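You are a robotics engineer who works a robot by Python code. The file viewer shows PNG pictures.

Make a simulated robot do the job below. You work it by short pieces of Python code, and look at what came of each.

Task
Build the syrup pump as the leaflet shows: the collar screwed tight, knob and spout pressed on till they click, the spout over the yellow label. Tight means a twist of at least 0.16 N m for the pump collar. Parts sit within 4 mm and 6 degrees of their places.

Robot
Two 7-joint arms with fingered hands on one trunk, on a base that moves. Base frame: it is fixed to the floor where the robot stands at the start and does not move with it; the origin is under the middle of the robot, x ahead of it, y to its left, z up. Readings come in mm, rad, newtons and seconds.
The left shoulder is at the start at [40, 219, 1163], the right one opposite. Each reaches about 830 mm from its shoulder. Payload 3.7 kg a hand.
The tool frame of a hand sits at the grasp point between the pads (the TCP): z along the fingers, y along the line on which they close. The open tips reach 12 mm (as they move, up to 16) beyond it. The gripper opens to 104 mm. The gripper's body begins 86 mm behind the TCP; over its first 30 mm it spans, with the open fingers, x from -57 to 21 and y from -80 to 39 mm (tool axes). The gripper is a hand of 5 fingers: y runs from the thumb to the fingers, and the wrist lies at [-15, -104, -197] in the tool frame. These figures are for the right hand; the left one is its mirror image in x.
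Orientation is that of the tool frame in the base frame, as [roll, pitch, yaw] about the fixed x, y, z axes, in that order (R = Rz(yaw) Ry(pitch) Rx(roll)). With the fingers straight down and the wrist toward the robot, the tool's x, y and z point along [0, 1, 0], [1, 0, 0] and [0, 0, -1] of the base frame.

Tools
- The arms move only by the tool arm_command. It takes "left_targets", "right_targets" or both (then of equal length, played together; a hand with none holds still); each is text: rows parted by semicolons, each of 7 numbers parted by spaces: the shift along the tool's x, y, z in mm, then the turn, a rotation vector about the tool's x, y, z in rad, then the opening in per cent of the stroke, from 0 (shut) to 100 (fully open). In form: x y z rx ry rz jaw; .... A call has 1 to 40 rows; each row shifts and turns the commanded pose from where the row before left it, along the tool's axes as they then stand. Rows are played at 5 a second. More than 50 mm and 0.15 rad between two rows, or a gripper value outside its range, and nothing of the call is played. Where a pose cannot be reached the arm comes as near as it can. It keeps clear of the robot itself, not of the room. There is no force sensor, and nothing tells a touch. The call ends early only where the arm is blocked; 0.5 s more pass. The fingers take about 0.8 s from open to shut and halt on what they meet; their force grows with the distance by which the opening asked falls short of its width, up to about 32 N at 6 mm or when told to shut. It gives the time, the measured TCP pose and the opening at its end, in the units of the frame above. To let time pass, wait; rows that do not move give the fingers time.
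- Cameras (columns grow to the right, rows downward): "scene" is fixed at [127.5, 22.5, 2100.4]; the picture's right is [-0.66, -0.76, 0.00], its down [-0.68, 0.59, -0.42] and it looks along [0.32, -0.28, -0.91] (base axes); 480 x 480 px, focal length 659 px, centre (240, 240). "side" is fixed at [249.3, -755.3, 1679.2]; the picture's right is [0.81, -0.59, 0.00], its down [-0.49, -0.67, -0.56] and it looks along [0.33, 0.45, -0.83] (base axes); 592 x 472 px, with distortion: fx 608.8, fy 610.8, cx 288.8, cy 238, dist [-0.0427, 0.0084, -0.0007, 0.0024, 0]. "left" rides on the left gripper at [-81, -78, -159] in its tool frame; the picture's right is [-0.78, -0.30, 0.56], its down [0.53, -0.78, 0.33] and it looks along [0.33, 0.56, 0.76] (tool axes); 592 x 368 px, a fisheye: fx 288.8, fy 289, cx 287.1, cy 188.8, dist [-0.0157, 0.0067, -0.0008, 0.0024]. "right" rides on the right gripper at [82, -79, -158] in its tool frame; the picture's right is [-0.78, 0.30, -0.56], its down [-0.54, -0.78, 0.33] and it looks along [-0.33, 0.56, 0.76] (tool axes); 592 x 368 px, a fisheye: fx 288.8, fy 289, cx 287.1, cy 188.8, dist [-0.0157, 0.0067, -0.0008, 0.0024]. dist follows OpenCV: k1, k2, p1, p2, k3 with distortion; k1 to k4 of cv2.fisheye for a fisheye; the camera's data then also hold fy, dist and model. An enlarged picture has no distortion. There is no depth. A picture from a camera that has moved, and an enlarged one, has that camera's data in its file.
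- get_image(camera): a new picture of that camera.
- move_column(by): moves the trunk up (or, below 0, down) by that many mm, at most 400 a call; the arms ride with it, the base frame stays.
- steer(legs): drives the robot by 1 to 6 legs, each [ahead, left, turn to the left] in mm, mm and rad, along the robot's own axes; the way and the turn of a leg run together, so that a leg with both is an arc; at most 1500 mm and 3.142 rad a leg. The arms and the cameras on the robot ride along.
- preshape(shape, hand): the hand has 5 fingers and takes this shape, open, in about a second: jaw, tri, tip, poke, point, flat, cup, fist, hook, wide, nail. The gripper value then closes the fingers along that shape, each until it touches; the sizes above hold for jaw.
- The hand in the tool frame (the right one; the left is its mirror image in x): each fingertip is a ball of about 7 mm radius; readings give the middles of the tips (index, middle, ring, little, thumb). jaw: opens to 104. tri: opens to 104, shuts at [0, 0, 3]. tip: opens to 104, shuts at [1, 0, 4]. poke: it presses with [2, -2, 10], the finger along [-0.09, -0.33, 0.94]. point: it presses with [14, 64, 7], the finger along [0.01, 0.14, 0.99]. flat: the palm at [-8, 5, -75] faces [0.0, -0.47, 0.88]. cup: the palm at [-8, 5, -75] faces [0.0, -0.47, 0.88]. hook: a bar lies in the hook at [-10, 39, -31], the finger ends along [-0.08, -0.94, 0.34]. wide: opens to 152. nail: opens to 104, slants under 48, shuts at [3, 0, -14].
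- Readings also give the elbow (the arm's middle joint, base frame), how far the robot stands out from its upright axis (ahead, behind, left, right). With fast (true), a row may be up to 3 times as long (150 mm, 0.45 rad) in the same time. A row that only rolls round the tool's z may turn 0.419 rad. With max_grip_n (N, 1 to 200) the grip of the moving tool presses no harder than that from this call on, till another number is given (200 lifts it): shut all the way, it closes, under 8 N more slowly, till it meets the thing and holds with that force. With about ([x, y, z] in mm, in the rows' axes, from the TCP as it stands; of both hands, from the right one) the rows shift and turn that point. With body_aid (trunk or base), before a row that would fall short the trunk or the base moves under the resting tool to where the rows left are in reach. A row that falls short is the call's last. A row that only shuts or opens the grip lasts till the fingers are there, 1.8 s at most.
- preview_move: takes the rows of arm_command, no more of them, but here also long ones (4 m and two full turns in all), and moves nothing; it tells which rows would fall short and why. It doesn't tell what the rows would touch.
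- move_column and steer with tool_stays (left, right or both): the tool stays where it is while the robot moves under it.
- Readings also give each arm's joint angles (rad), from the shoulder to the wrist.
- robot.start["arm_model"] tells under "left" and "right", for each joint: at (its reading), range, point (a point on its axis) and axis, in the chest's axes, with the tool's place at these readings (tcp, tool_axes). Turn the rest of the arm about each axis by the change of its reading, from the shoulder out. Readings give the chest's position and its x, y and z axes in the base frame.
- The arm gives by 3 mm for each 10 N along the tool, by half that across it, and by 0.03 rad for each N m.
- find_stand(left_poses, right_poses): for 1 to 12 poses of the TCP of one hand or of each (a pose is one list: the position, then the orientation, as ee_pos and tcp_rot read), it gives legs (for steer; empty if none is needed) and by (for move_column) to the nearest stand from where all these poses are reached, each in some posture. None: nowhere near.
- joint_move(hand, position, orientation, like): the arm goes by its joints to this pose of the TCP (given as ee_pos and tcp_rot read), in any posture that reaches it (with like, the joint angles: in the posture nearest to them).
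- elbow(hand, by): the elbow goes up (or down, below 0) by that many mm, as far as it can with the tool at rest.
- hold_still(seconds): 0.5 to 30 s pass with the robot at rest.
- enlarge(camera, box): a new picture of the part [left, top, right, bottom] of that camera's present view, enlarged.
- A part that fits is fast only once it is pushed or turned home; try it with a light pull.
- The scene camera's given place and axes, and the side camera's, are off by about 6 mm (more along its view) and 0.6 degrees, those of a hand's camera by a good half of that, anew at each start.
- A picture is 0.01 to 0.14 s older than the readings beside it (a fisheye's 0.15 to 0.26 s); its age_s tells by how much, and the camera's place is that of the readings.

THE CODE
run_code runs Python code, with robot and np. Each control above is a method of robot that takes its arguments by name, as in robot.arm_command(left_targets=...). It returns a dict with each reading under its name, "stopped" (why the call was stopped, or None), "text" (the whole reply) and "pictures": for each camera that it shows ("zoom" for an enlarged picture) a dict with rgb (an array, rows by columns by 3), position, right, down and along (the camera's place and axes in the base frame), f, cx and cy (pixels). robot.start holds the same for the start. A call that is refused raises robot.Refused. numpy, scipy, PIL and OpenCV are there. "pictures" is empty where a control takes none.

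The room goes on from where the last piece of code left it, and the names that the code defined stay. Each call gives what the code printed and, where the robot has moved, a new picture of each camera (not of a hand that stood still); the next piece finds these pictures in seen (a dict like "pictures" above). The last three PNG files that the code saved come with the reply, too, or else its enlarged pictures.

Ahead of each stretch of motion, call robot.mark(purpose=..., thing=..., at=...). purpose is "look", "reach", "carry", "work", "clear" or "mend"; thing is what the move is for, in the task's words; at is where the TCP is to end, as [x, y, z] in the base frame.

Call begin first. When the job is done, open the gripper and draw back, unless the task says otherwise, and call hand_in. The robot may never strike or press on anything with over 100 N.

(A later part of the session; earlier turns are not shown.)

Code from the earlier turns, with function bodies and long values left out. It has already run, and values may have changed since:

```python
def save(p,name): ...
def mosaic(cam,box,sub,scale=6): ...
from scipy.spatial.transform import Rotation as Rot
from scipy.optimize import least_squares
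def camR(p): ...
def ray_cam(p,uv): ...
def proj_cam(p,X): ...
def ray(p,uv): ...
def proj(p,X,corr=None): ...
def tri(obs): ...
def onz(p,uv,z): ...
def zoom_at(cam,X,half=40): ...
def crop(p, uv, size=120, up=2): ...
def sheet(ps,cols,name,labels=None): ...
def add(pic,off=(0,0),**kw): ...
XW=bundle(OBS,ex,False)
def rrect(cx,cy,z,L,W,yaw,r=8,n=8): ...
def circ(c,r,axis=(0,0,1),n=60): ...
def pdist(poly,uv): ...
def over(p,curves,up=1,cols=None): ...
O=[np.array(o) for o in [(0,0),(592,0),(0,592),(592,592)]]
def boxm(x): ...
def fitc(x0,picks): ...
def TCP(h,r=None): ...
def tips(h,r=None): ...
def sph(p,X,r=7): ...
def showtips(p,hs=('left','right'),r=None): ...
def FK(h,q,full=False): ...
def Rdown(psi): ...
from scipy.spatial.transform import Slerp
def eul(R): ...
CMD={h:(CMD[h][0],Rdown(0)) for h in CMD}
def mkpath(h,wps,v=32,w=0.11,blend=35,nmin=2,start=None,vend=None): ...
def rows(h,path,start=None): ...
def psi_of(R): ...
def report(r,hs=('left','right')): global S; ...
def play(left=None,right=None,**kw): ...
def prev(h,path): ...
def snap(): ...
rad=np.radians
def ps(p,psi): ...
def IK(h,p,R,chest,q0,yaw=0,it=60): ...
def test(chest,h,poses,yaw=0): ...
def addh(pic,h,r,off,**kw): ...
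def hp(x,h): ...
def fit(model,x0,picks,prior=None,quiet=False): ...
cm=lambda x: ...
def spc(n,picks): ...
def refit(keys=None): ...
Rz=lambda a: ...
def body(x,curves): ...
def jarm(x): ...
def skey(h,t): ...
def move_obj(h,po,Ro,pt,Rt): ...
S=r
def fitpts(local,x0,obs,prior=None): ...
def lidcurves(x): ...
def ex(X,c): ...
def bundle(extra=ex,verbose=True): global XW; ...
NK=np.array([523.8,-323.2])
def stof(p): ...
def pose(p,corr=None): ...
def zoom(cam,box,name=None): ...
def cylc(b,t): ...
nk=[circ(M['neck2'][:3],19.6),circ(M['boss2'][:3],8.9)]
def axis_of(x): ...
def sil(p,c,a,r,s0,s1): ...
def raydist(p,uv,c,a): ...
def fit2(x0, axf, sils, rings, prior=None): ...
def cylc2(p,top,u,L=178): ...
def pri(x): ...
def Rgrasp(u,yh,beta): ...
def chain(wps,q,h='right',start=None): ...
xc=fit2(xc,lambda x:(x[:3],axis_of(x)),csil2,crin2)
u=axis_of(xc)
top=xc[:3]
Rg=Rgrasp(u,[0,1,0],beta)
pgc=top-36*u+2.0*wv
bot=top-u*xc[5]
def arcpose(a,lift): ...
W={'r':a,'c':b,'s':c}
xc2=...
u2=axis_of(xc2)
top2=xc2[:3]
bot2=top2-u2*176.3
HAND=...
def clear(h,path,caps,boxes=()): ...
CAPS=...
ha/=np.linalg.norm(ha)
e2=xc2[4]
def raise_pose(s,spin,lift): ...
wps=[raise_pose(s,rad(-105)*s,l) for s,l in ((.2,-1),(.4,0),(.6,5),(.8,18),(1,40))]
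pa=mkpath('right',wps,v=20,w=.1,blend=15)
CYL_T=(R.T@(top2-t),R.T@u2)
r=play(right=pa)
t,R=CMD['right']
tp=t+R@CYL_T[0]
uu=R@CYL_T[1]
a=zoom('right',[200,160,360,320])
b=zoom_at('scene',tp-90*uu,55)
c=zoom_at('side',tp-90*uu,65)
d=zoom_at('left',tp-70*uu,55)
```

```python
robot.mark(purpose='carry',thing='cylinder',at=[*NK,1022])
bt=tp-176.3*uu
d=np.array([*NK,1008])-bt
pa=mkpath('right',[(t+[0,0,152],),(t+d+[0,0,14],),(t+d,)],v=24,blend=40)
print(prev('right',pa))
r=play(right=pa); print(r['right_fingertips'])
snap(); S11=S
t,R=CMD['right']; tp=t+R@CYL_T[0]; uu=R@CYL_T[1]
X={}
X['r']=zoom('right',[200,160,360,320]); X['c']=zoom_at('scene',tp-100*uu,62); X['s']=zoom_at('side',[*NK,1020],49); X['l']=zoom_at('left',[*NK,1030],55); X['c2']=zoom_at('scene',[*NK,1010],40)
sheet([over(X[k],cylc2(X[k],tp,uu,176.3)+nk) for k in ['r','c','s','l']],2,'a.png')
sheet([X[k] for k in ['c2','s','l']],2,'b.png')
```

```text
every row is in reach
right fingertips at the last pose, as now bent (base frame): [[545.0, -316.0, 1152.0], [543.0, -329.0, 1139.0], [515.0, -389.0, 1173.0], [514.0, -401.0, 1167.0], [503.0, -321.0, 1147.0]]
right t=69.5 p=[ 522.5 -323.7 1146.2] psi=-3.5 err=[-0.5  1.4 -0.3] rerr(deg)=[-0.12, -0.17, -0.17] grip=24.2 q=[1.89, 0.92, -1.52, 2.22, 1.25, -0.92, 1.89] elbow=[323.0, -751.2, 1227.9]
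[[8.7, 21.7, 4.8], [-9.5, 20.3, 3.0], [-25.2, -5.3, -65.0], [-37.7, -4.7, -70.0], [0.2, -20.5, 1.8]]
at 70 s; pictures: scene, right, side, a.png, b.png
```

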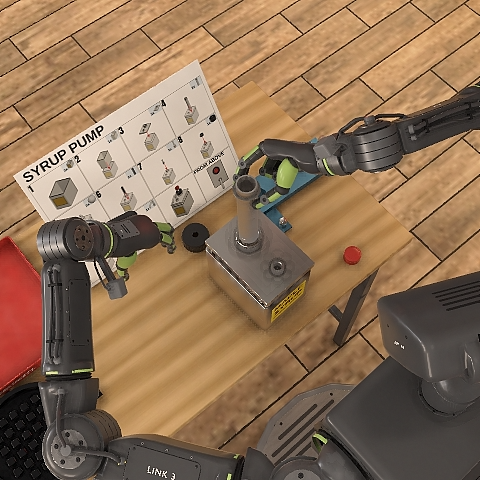

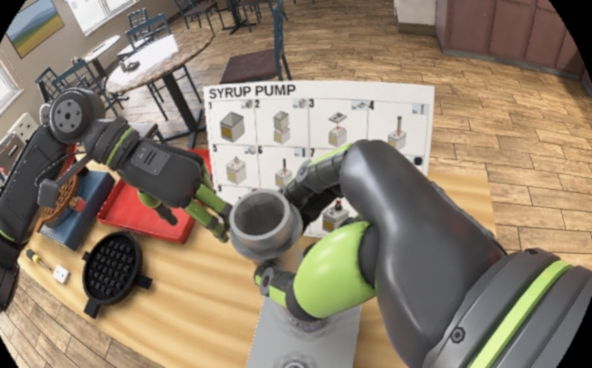

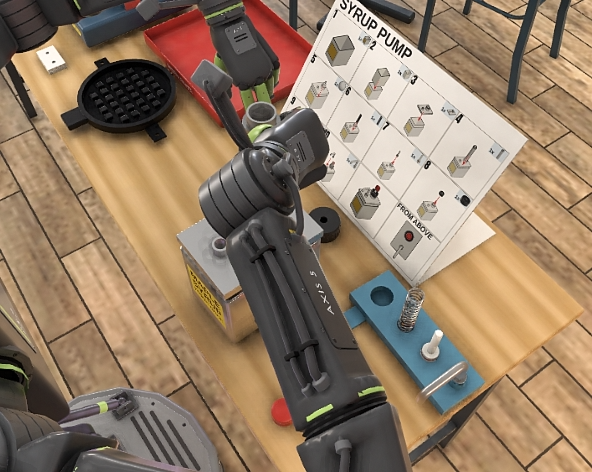

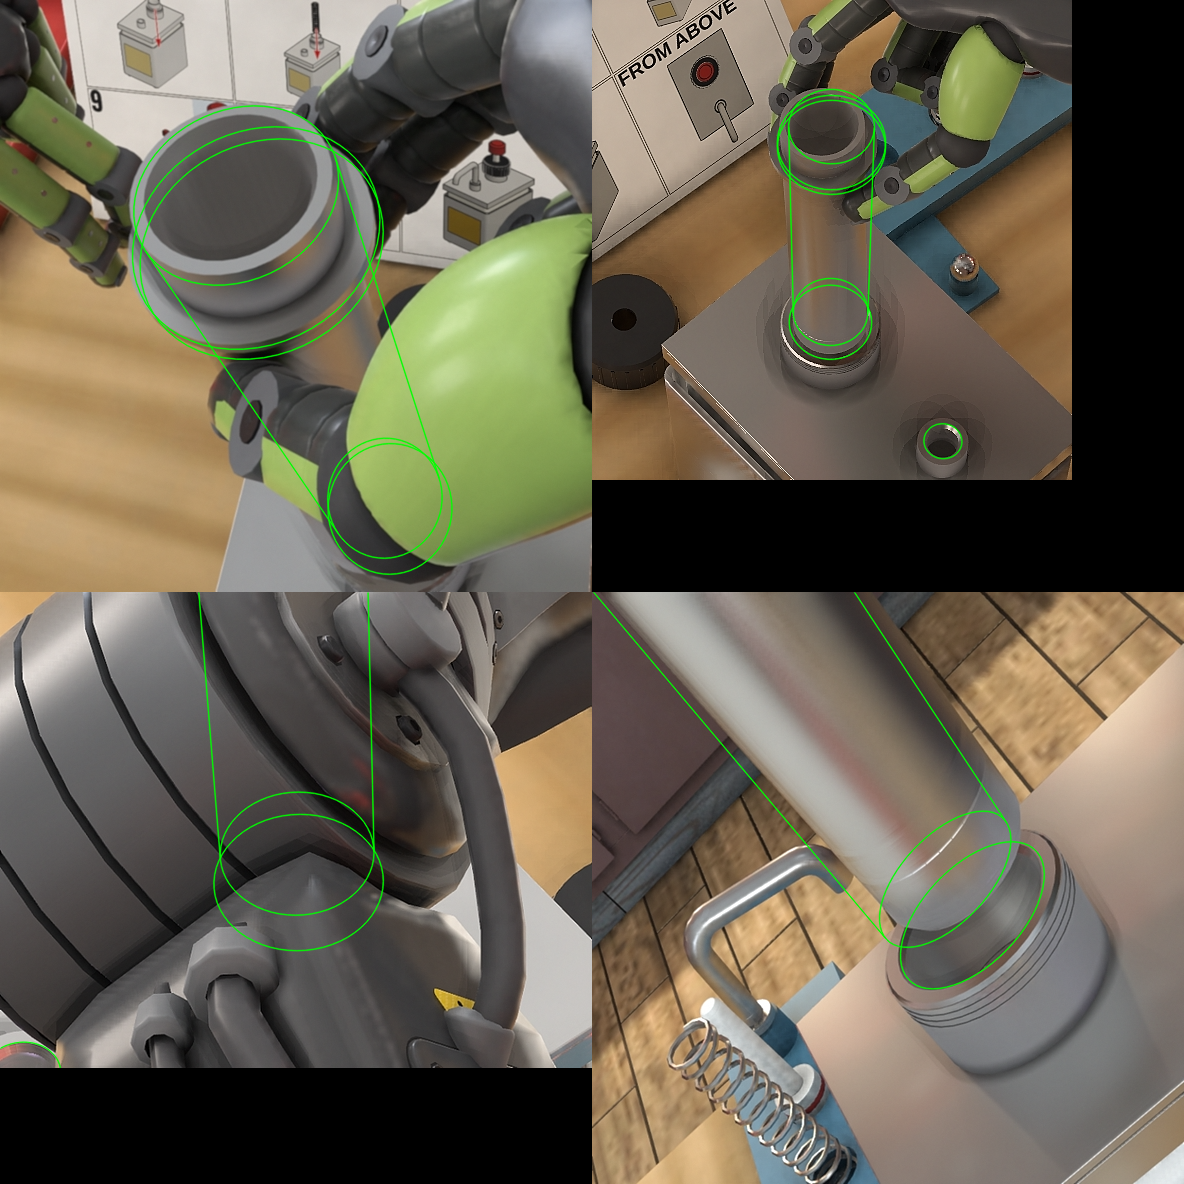

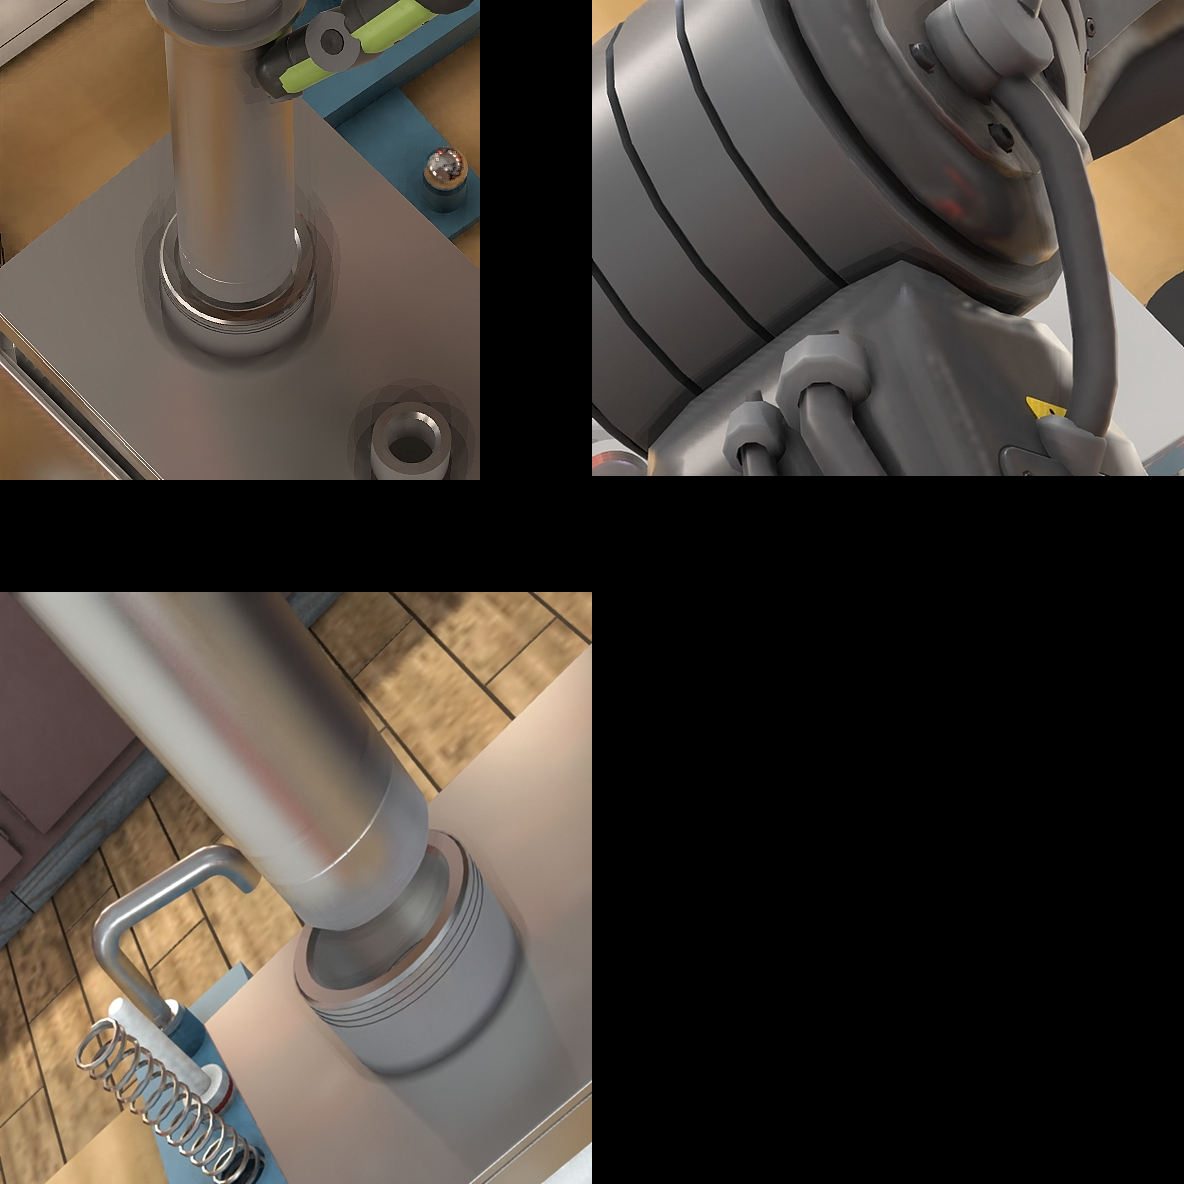

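```python
def vax(x): 
    a=np.array([x[3],x[4],1.]); return np.array(x[:3]),a/np.linalg.norm(a)
xv=fit2([*NK,1184,0,0],vax,[(X['l'],17.7,[(12,592),(150,752),(270,883),(281,592),(350,686),(421,786)],O[2]),(X['c2'],17.7,[(165,50),(172,160),(178,250),(294,130),(294,235)],O[0])],
 [(X['r'],0,17.6,[(131,215),(247,105),(335,180),(205,275)],O[0]),(X['c'],0,17.6,[(783,128),(866,128),(825,89)],O[1])])
c_,a_=vax(xv); print('bottom',c_-176*a_)
sheet([over(X[k],cylc2(X[k],c_,a_,176.3)+nk) for k in ['r','c','c2','l']],2,'a.png')
```

```text
fit [526.036, -321.302, 1182.202, 0.041, -0.018] [-1.8  1.5 -0.  -1.5  0.2  0.6  1.6  0.3 -1.2 -0.4 -0.1  1.3 -0.1  1.8  0.3 -1.3 -1.3  3.1]
bottom [ 518.8 -318.1 1006.4]
at 70 s; pictures: a.png
```

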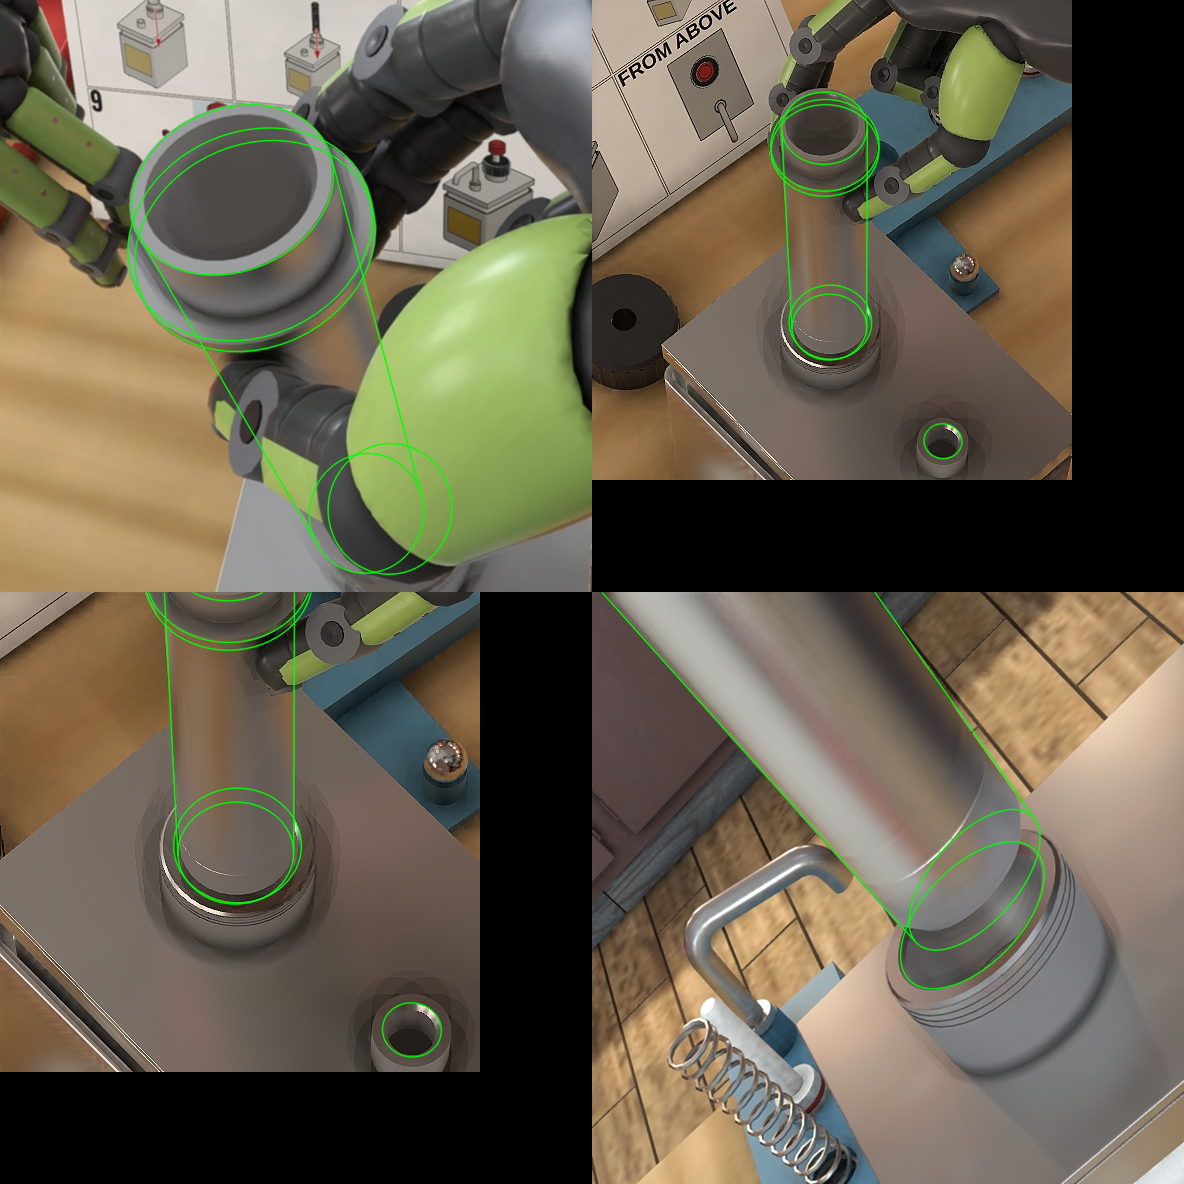

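```python
X['r2']=zoom('right',[255,225,345,345])
def fit3(x0,axf,sils,rings,prior=None):
    def res(x):
        c,a=axf(x); r=[]; ev=lambda v: v(x) if callable(v) else v
        for p,rr,uvs,off in sils:
            k=p['f']/np.linalg.norm(c-pose(p)[0])
            for uv in uvs: r.append((raydist(p,np.array(uv)-off,c,a)-ev(rr))*min(k,5))
        for p,s,rr,uvs,off in rings:
            poly=proj(p,circ(c+a*ev(s),ev(rr),a))
            for uv in uvs: r.append(pdist(poly,np.array(uv,float)-off))
        return np.array(r+(list(prior(x)) if prior else []))
    s=least_squares(res,x0,loss='soft_l1',x_scale='jac'); print('fit',s.x.round(3).tolist(),res(s.x)); return s.x
rr=lambda x:x[5]
xv=fit3([*NK,1184,0,0,17.7,164,176,16],vax,[(X['l'],rr,[(12,592),(150,752),(270,883),(281,592),(350,686),(421,786)],O[2]),(X['c2'],rr,[(165,50),(172,160),(178,250),(294,130),(294,235)],O[0]),(X['r'],rr,[(371,285),(381,328)],O[0])],
 [(X['r'],0,rr,[(131,215),(247,105),(335,180),(205,275)],O[0]),(X['c'],0,rr,[(783,128),(866,128),(825,89)],O[1]),
 (X['c2'],lambda x:-x[6],rr,[(238,283),(200,272),(280,266)],O[0]),(X['l'],lambda x:-x[6],rr,[(390,775),(360,835),(315,876)],O[2]),
 (X['c2'],lambda x:-x[7],lambda x:x[8],[(238,303),(200,290)],O[0]),(X['l'],lambda x:-x[7],lambda x:x[8],[(335,931),(390,905),(428,830)],O[2])])
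c_,a_=vax(xv); print('bottom',c_-xv[7]*a_)
sheet([over(X[k],cylc2(X[k],c_,a_,xv[7])+nk) for k in ['r2','c','c2','l']],2,'a.png')
```

```text
fit [526.311, -321.339, 1181.914, 0.043, -0.018, 17.801, 152.821, 169.17, 15.983] [-2.9  0.7 -0.5 -1.7 -0.1  0.1  0.9 -0.2 -1.4 -0.7 -0.6  4.   2.9  1.5 -1.  -0.3  0.1 -2.1 -1.4  2.6  1.9  0.6  2.1 -3.  -0.6  0.9  1.8  0.6 -0.5  0.6 -3.6]
bottom [ 519.  -318.3 1012.9]
at 70 s; pictures: a.png
```

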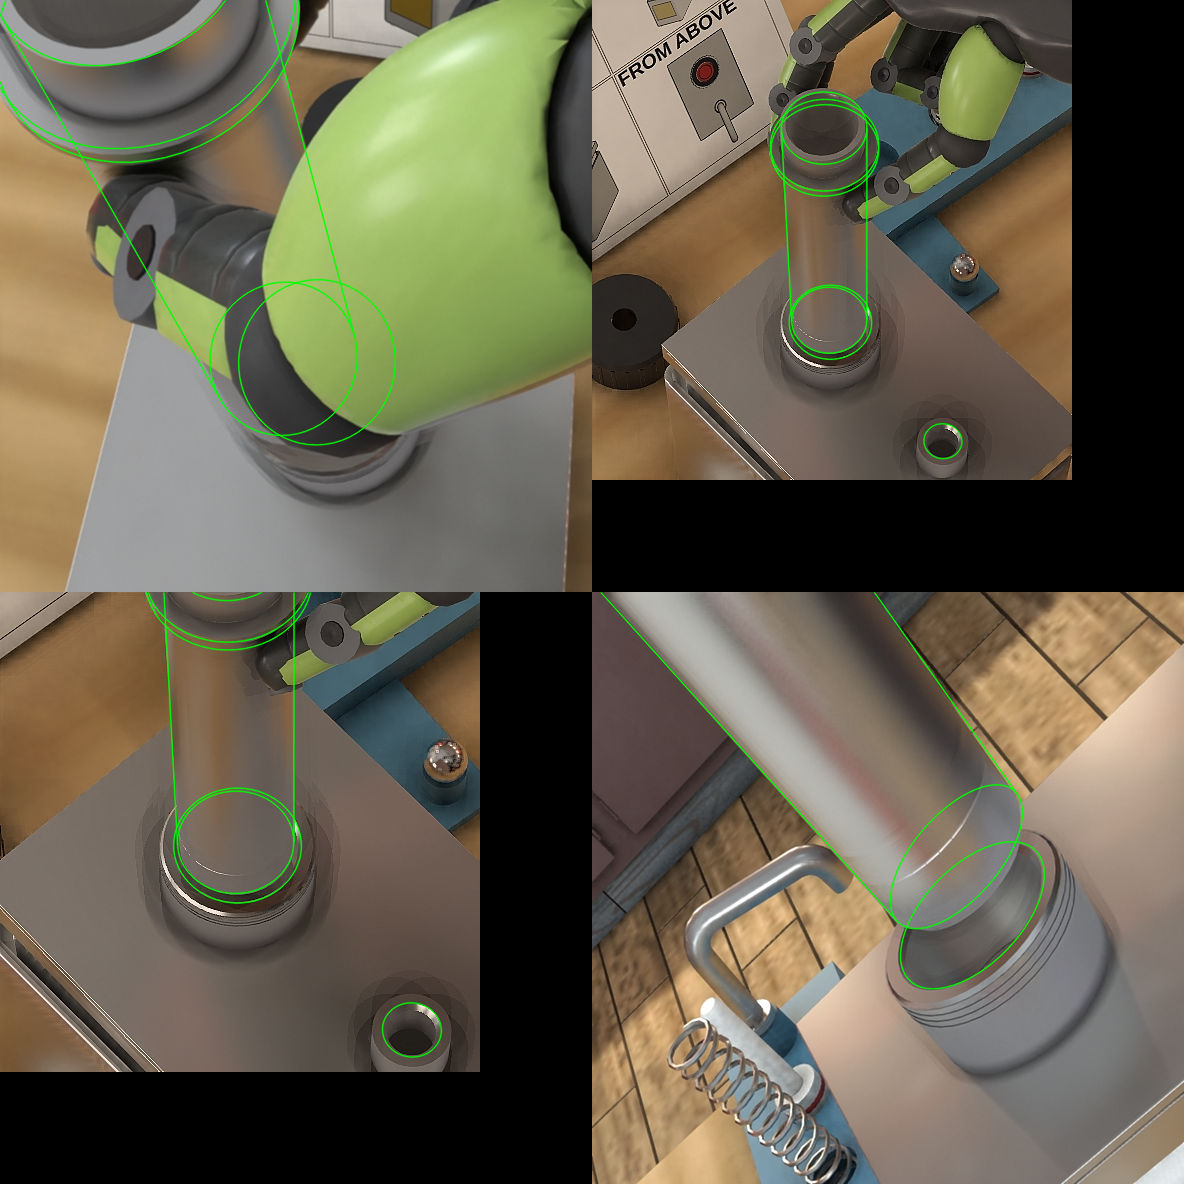

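```python
def align_axis(h,c,a,s_ref,target):
    ref=c+a*s_ref; rv=np.cross(a,[0,0,1.]); Q=Rot.from_rotvec(rv/np.linalg.norm(rv)*np.arcsin(np.linalg.norm(rv))).as_matrix()
    return move_obj(h,ref,np.eye(3),target,Q)
pt,Rt=align_axis('right',c_,a_,-174,[*NK,1006])
r=play(right=mkpath('right',[(pt,Rt),(pt+[0,0,-14],Rt)],v=5,w=.025,blend=2)); print(r['right_fingertips'])
snap()
X2={}
X2['c']=zoom_at('scene',[*NK,1080],62); X2['l']=zoom_at('left',[*NK,1030],55); X2['c2']=zoom_at('scene',[*NK,1010],40)
sheet([over(X2[k],cylc2(X2[k],np.array([*NK,1166]),np.array([0,0,1.]),174)+nk) for k in ['c','l','c2']],2,'a.png')
```

```text
right t=71.5 p=[ 521.4 -326.5 1130.9] psi=-3.4 err=[-0.7  1.1  0.3] rerr(deg)=[0.3, 0.16, -0.07] grip=24.2 q=[1.85, 0.93, -1.53, 2.26, 1.14, -0.91, 1.92] elbow=[321.0, -753.5, 1221.1]
[[8.7, 21.7, 4.8], [-9.5, 20.3, 3.0], [-25.2, -5.3, -65.0], [-37.7, -4.7, -70.0], [0.2, -20.5, 1.8]]
at 72 s; pictures: scene, right, side, a.png
```

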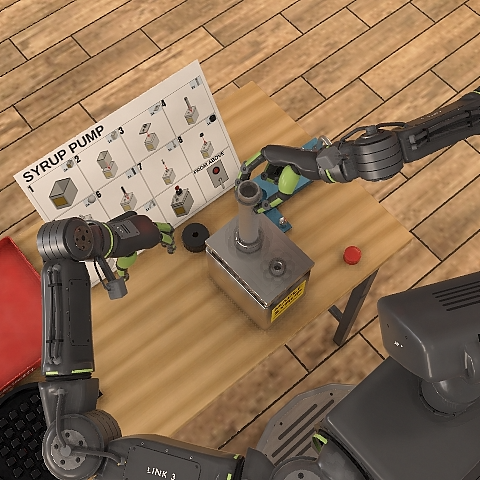

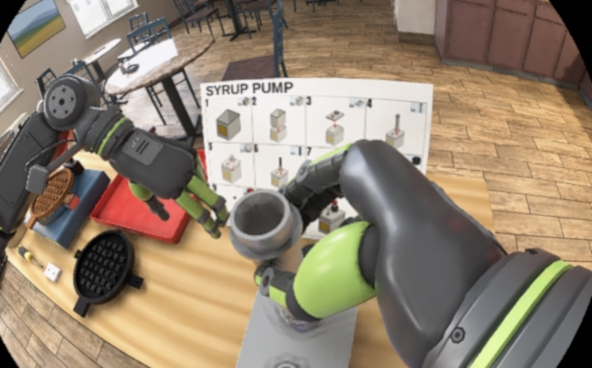

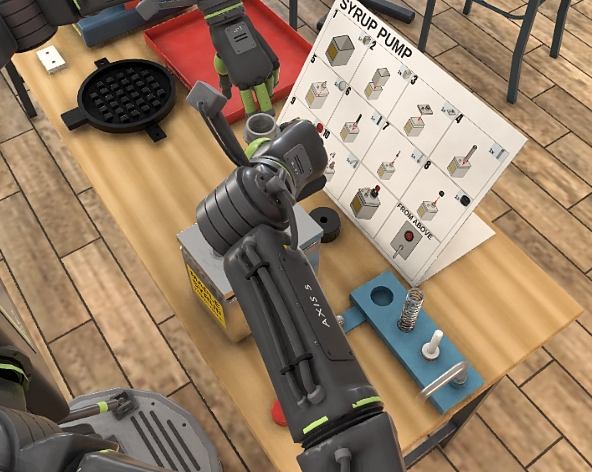

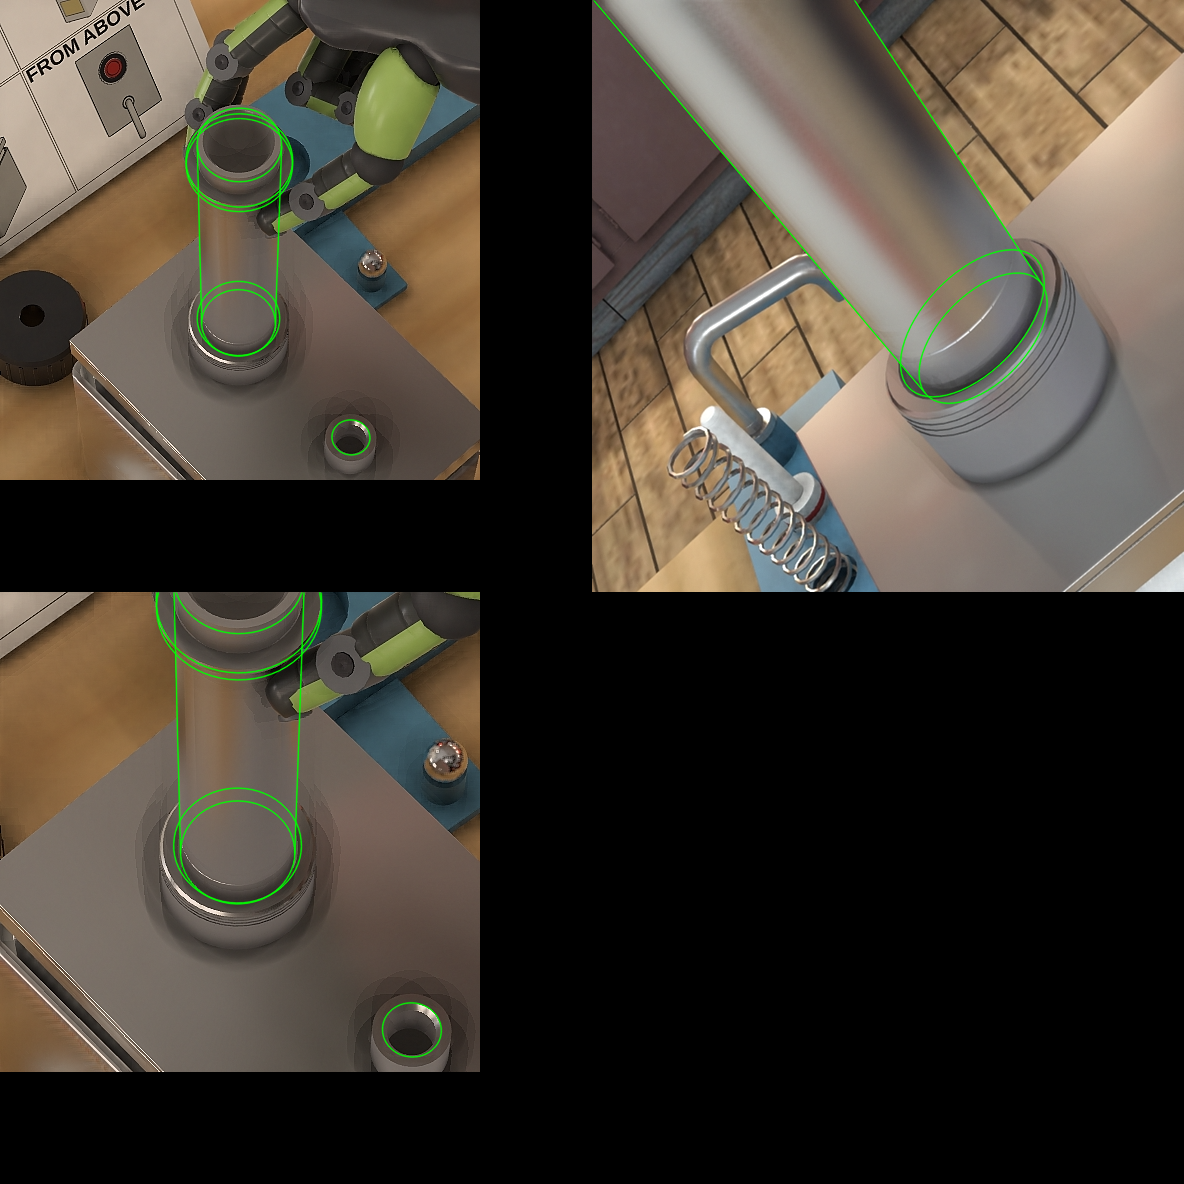

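```python
p,R=CMD['right']; pe=np.r_[p[:2],1020.]
pa=mkpath('right',[(pe,R)],v=16)
print(clear('right',pa[-1:],{'neck':((*NK,975),(*NK,976),24.3),'boss':((445.6,-325,975),(445.6,-325,980),12.3)}))
r=play(right=pa); print(r['right_fingertips'])
snap()
X3={}
X3['l']=zoom_at('left',[*NK,1020],60); X3['c2']=zoom_at('scene',[*NK,1010],40)
sheet([X3[k] for k in ['l','c2']],2,'a.png')
```

```text
{'neck': (np.float64(9.0), 0, 1), 'boss': (np.float64(43.2), 0, 5), 'pump': (np.float64(28.2), 0, 1), 'leaf': (np.float64(229.0), 0, 7)}
right t=73.7 p=[ 522.2 -326.6 1020. ] psi=-3.5 err=[0.1 1.  0. ] rerr(deg)=[0.35, 0.04, -0.14] grip=24.3 q=[1.57, 0.95, -1.66, 2.31, 0.68, -0.81, 2.08] elbow=[325.2, -757.4, 1162.0]
[[8.7, 21.7, 4.8], [-9.5, 20.3, 3.0], [-25.2, -5.3, -65.0], [-37.7, -4.7, -70.0], [0.2, -20.5, 1.8]]
at 74 s; pictures: scene, right, side, a.png
```

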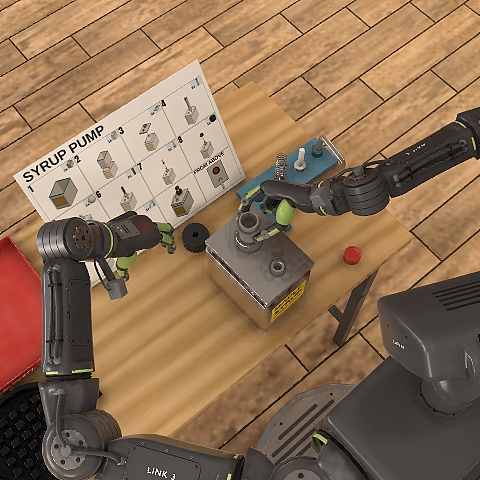

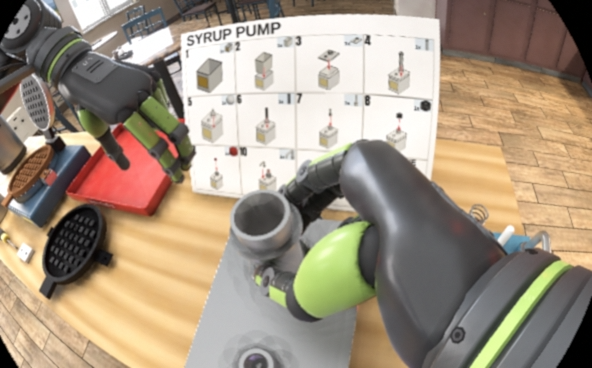

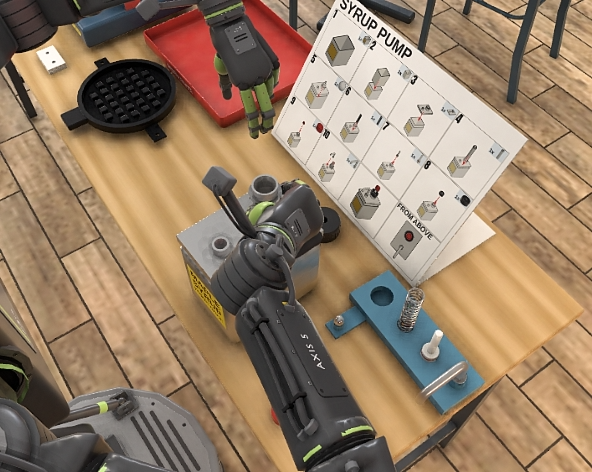

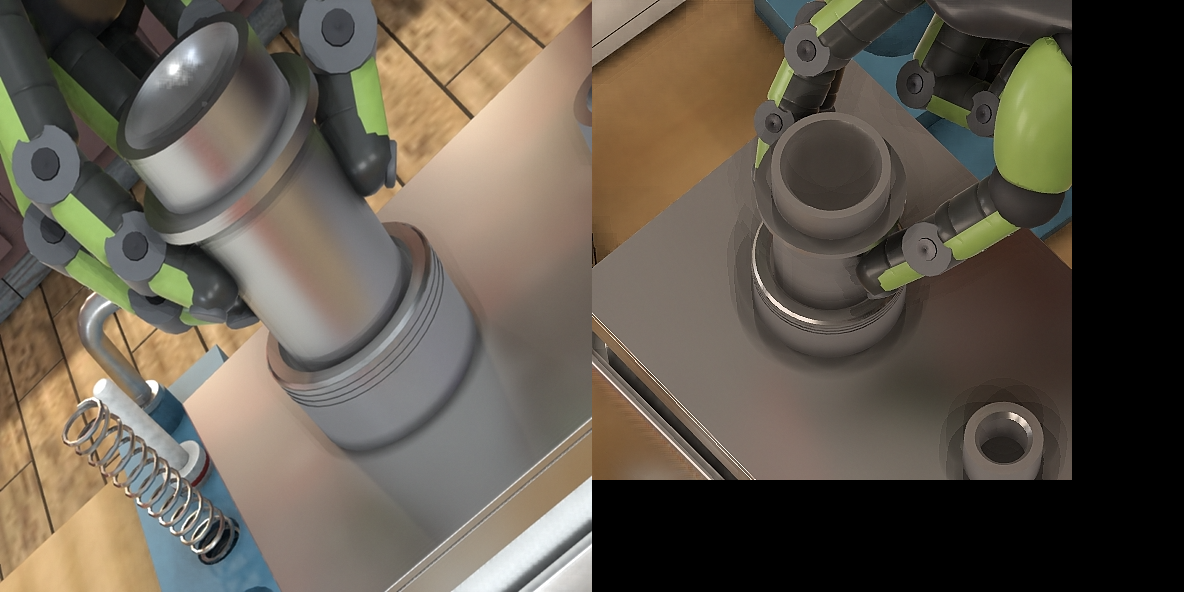

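```python
p,R=CMD['right']
js=[22,25.2,28.4,31.6,34.8,38,41.2,44.4,47.6,52,58]
pa=[(p+[0,0,-min(3,0.6*(i+1))],R,j) for i,j in enumerate(js)]
r=play(right=pa); print(r['right_fingertips'])
snap()
X4={}
X4['l']=zoom_at('left',[*NK,1020],60); X4['c2']=zoom_at('scene',[*NK,1010],40)
sheet([over(X4[k],cylc2(X4[k],np.array([*NK,1017]),np.array([0,0,1.]),174)[:3]) for k in ['l','c2']],2,'a.png')
pb=np.array([562,-455,834.]); Rb=Rdown(rad(40))
p,R=CMD['right']
wps=[(p+[0,-25,32],R,58),((555,-445,1030),Slerp([0,1],Rot.from_matrix([R,Rb]))(.65).as_matrix(),48),(pb+[0,-5,110],Rb,42),(pb+[0,0,32],Rb,40)]
pa=mkpath('right',wps,v=30,w=.11,blend=40)
CAPS['cyl']=((*NK,975),(*NK,1000),24.3)
print(len(pa),clear('right',pa[3:]+[(pb,Rb,0)],CAPS)); print(prev('right',pa))
```

```text
right t=76.5 p=[ 521.6 -326.2 1018.9] psi=-3.5 err=[-0.5  1.4  1.9] rerr(deg)=[0.3, 0.19, -0.15] grip=58.2 q=[1.57, 0.95, -1.66, 2.32, 0.68, -0.8, 2.08] elbow=[326.4, -754.1, 1163.3]
[[8.4, 37.4, 3.5], [-9.1, 36.6, 3.9], [-25.6, -7.5, -55.5], [-37.4, -7.9, -62.2], [0.2, -37.6, 3.1]]
16 {'spring': (np.float64(31.2), 13, 13), 'piston': (np.float64(82.1), 13, 13), 'spout': (np.float64(127.2), 13, 18), 'spout2': (np.float64(104.2), 13, 19), 'cyl': (np.float64(32.4), 0, 2), 'pump': (np.float64(24.5), 13, 6), 'leaf': (np.float64(106.9), 13, 4)}
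every row is in reach
right fingertips at the last pose, as now bent (base frame): [[585.0, -424.0, 863.0], [596.0, -438.0, 863.0], [573.0, -478.0, 922.0], [580.0, -488.0, 929.0], [533.0, -479.0, 864.0]]
at 77 s; pictures: scene, right, side, a.png
```

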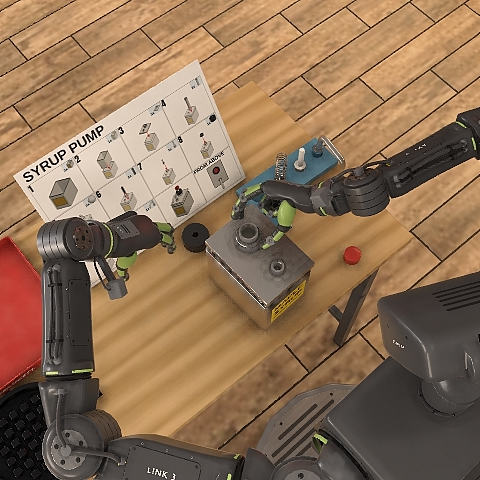

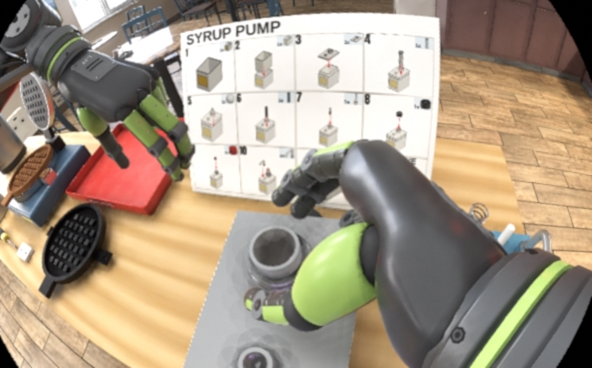

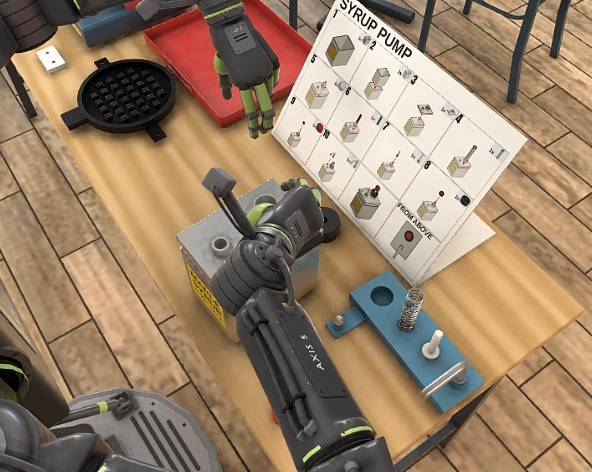

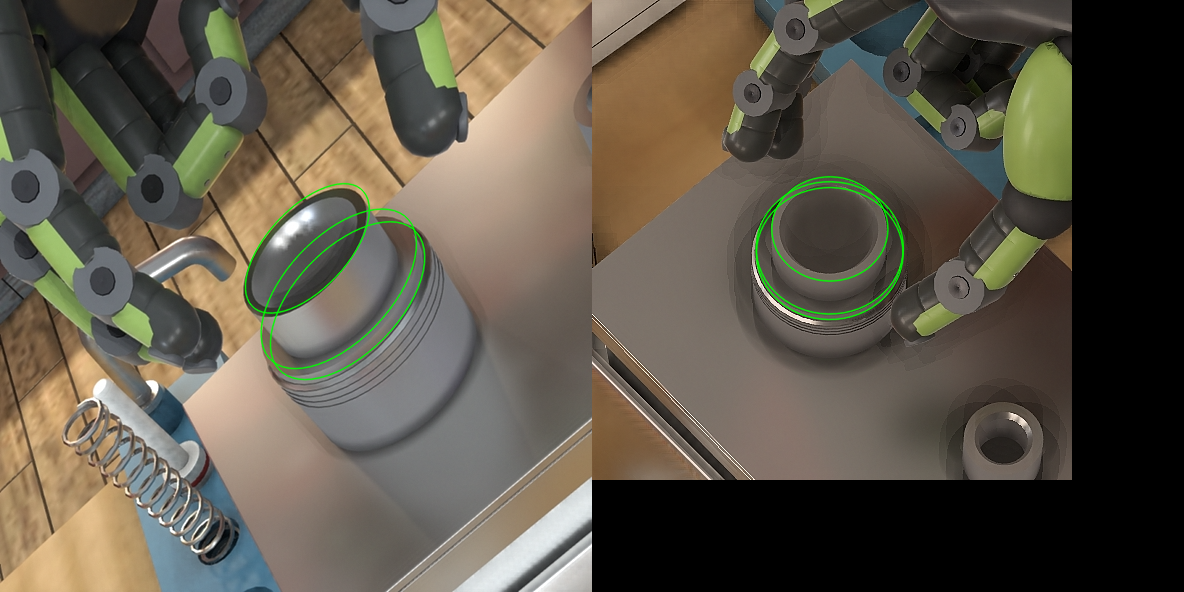

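```python
robot.mark(purpose='reach',thing='ball',at=pb.tolist())
r=play(right=pa); print(r['right_fingertips'])
snap(); S12=S
Y={}
Y['r']=zoom_at('right',XW['ball']+[0,0,12],55); Y['c']=zoom_at('scene',XW['ball']+[0,0,20],40); Y['s']=zoom_at('side',[*NK,1010],49); Y['c2']=zoom_at('scene',[*NK,1010],40)
CT=np.array([*NK,1016.5])
sheet([showtips(over(Y[k],[sph(Y[k],XW['ball'],8),circ(CT,17.7),circ(CT,15)]),['right']) for k in ['c','s','r','c2']],2,'a.png')
```

```text
right t=80.1 p=[ 561.9 -454.4  867.1] psi=39.8 err=[-0.1  0.6  1.1] rerr(deg)=[-0.05, 0.15, -0.22] grip=41.8 q=[1.62, 0.94, -1.97, 1.94, 1.14, -0.64, 0.52] elbow=[325.6, -755.6, 1164.3]
[[8.8, 27.9, 3.9], [-9.3, 27.7, 4.0], [-25.6, -7.5, -55.5], [-35.6, -7.8, -62.1], [0.1, -28.8, 2.7]]
at 80 s; pictures: scene, right, side, a.png
```

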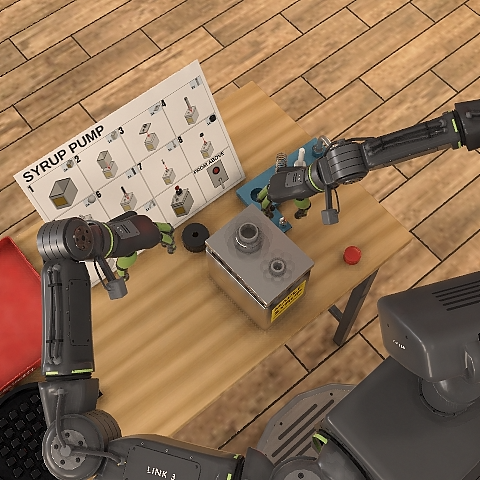

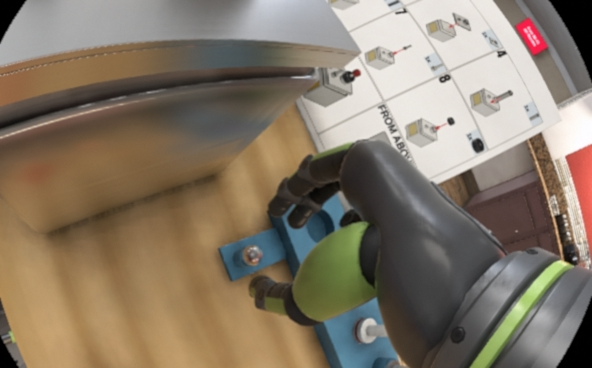

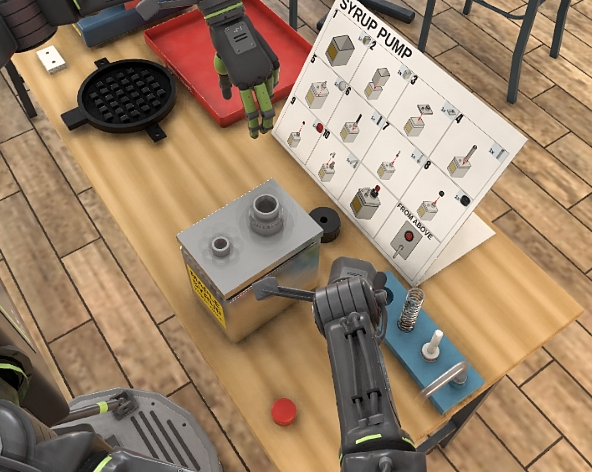

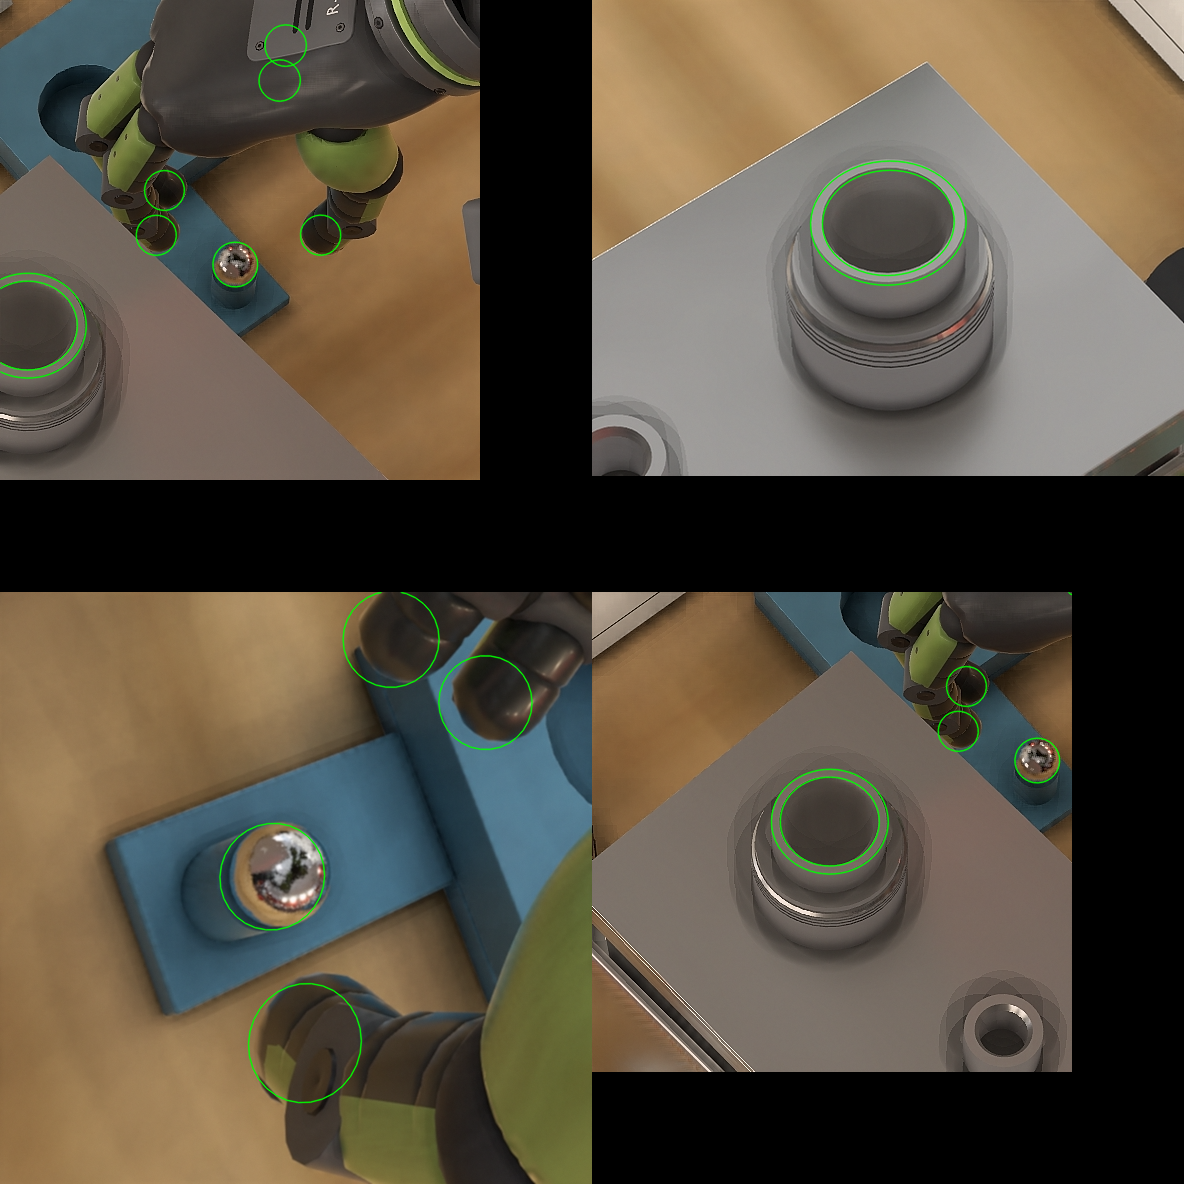

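```python
pb=np.array([562.2,-455.6,832.8])-1.0*Rb[:,1]
pa=mkpath('right',[(pb,Rb,30)],v=12)
pa+=[(pb,Rb,j) for j in (22,14,0)]
r=play(right=pa,max_grip_n=8); print(r['right_fingertips'])
snap()
a=zoom('right',[235,205,315,285]); b=zoom_at('scene',XW['ball']+[0,0,20],40)
sheet([a,b],2,'a.png')
```

```text
right t=83.4 p=[ 560.7 -454.8  834.1] psi=39.8 err=[-0.7  1.4  1.3] rerr(deg)=[-0.05, 0.15, -0.22] grip=12.8 q=[1.53, 0.92, -1.97, 1.9, 1.05, -0.58, 0.56] elbow=[328.7, -752.1, 1147.4]
[[8.7, 10.8, 2.6], [-9.1, 11.9, 2.4], [-25.0, -7.2, -60.1], [-35.6, -7.9, -66.6], [1.4, -11.4, 1.6]]
at 83 s; pictures: scene, right, side, a.png
```

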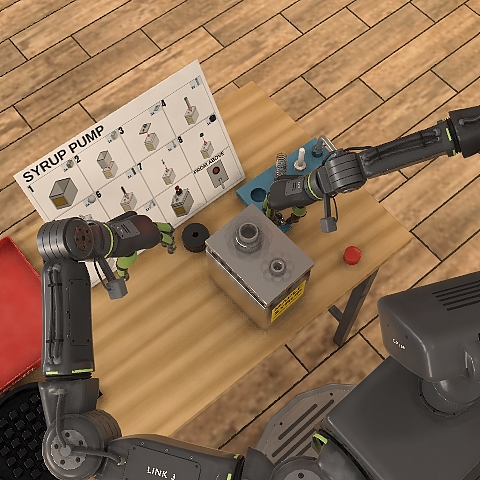

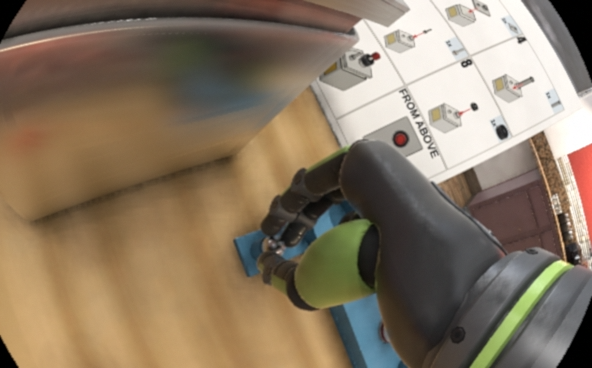

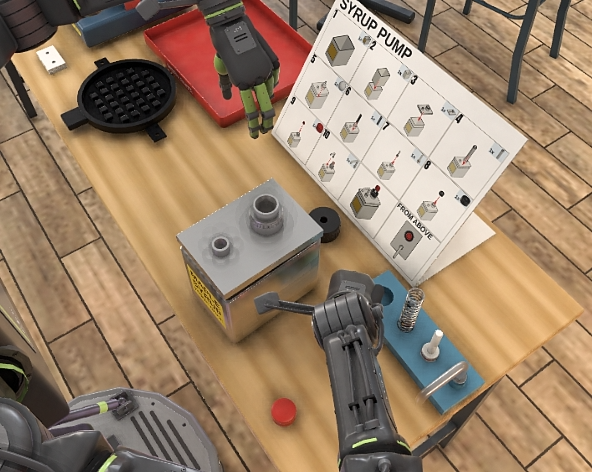

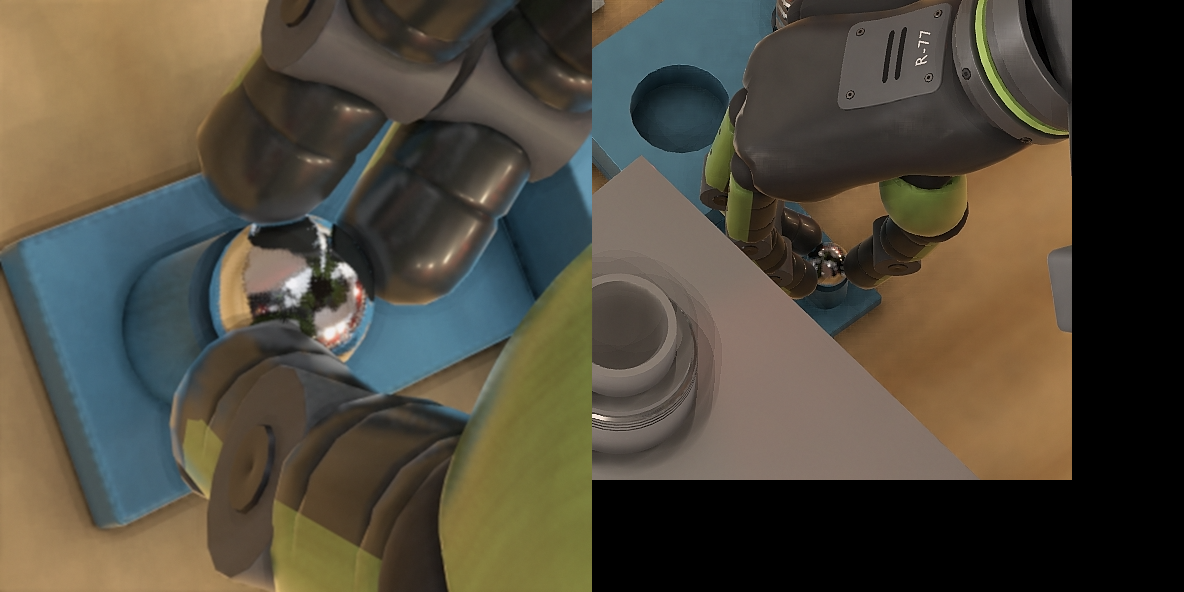

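```python
robot.mark(purpose='carry',thing='ball',at=[*NK,1030])
r=play(right=mkpath('right',[(pb+[0,0,12],)],v=6)); print(r['right_fingertips'])
snap()
a2=zoom('right',[235,205,315,285]); b2=zoom_at('scene',XW['ball']+[0,0,20],40)
sheet([a2,b2],2,'a.png')
```

```text
right t=84.7 p=[ 561.2 -456.   845.5] psi=39.8 err=[-0.2  0.2  0.7] rerr(deg)=[-0.02, 0.03, -0.23] grip=8.8 q=[1.56, 0.93, -1.96, 1.92, 1.08, -0.61, 0.54] elbow=[328.4, -752.8, 1152.4]
[[8.9, 8.0, 2.5], [-9.0, 11.2, 4.1], [-24.2, -4.0, -64.8], [-36.6, -6.2, -70.3], [0.0, -10.8, 1.8]]
at 85 s; pictures: scene, right, side, a.png
```

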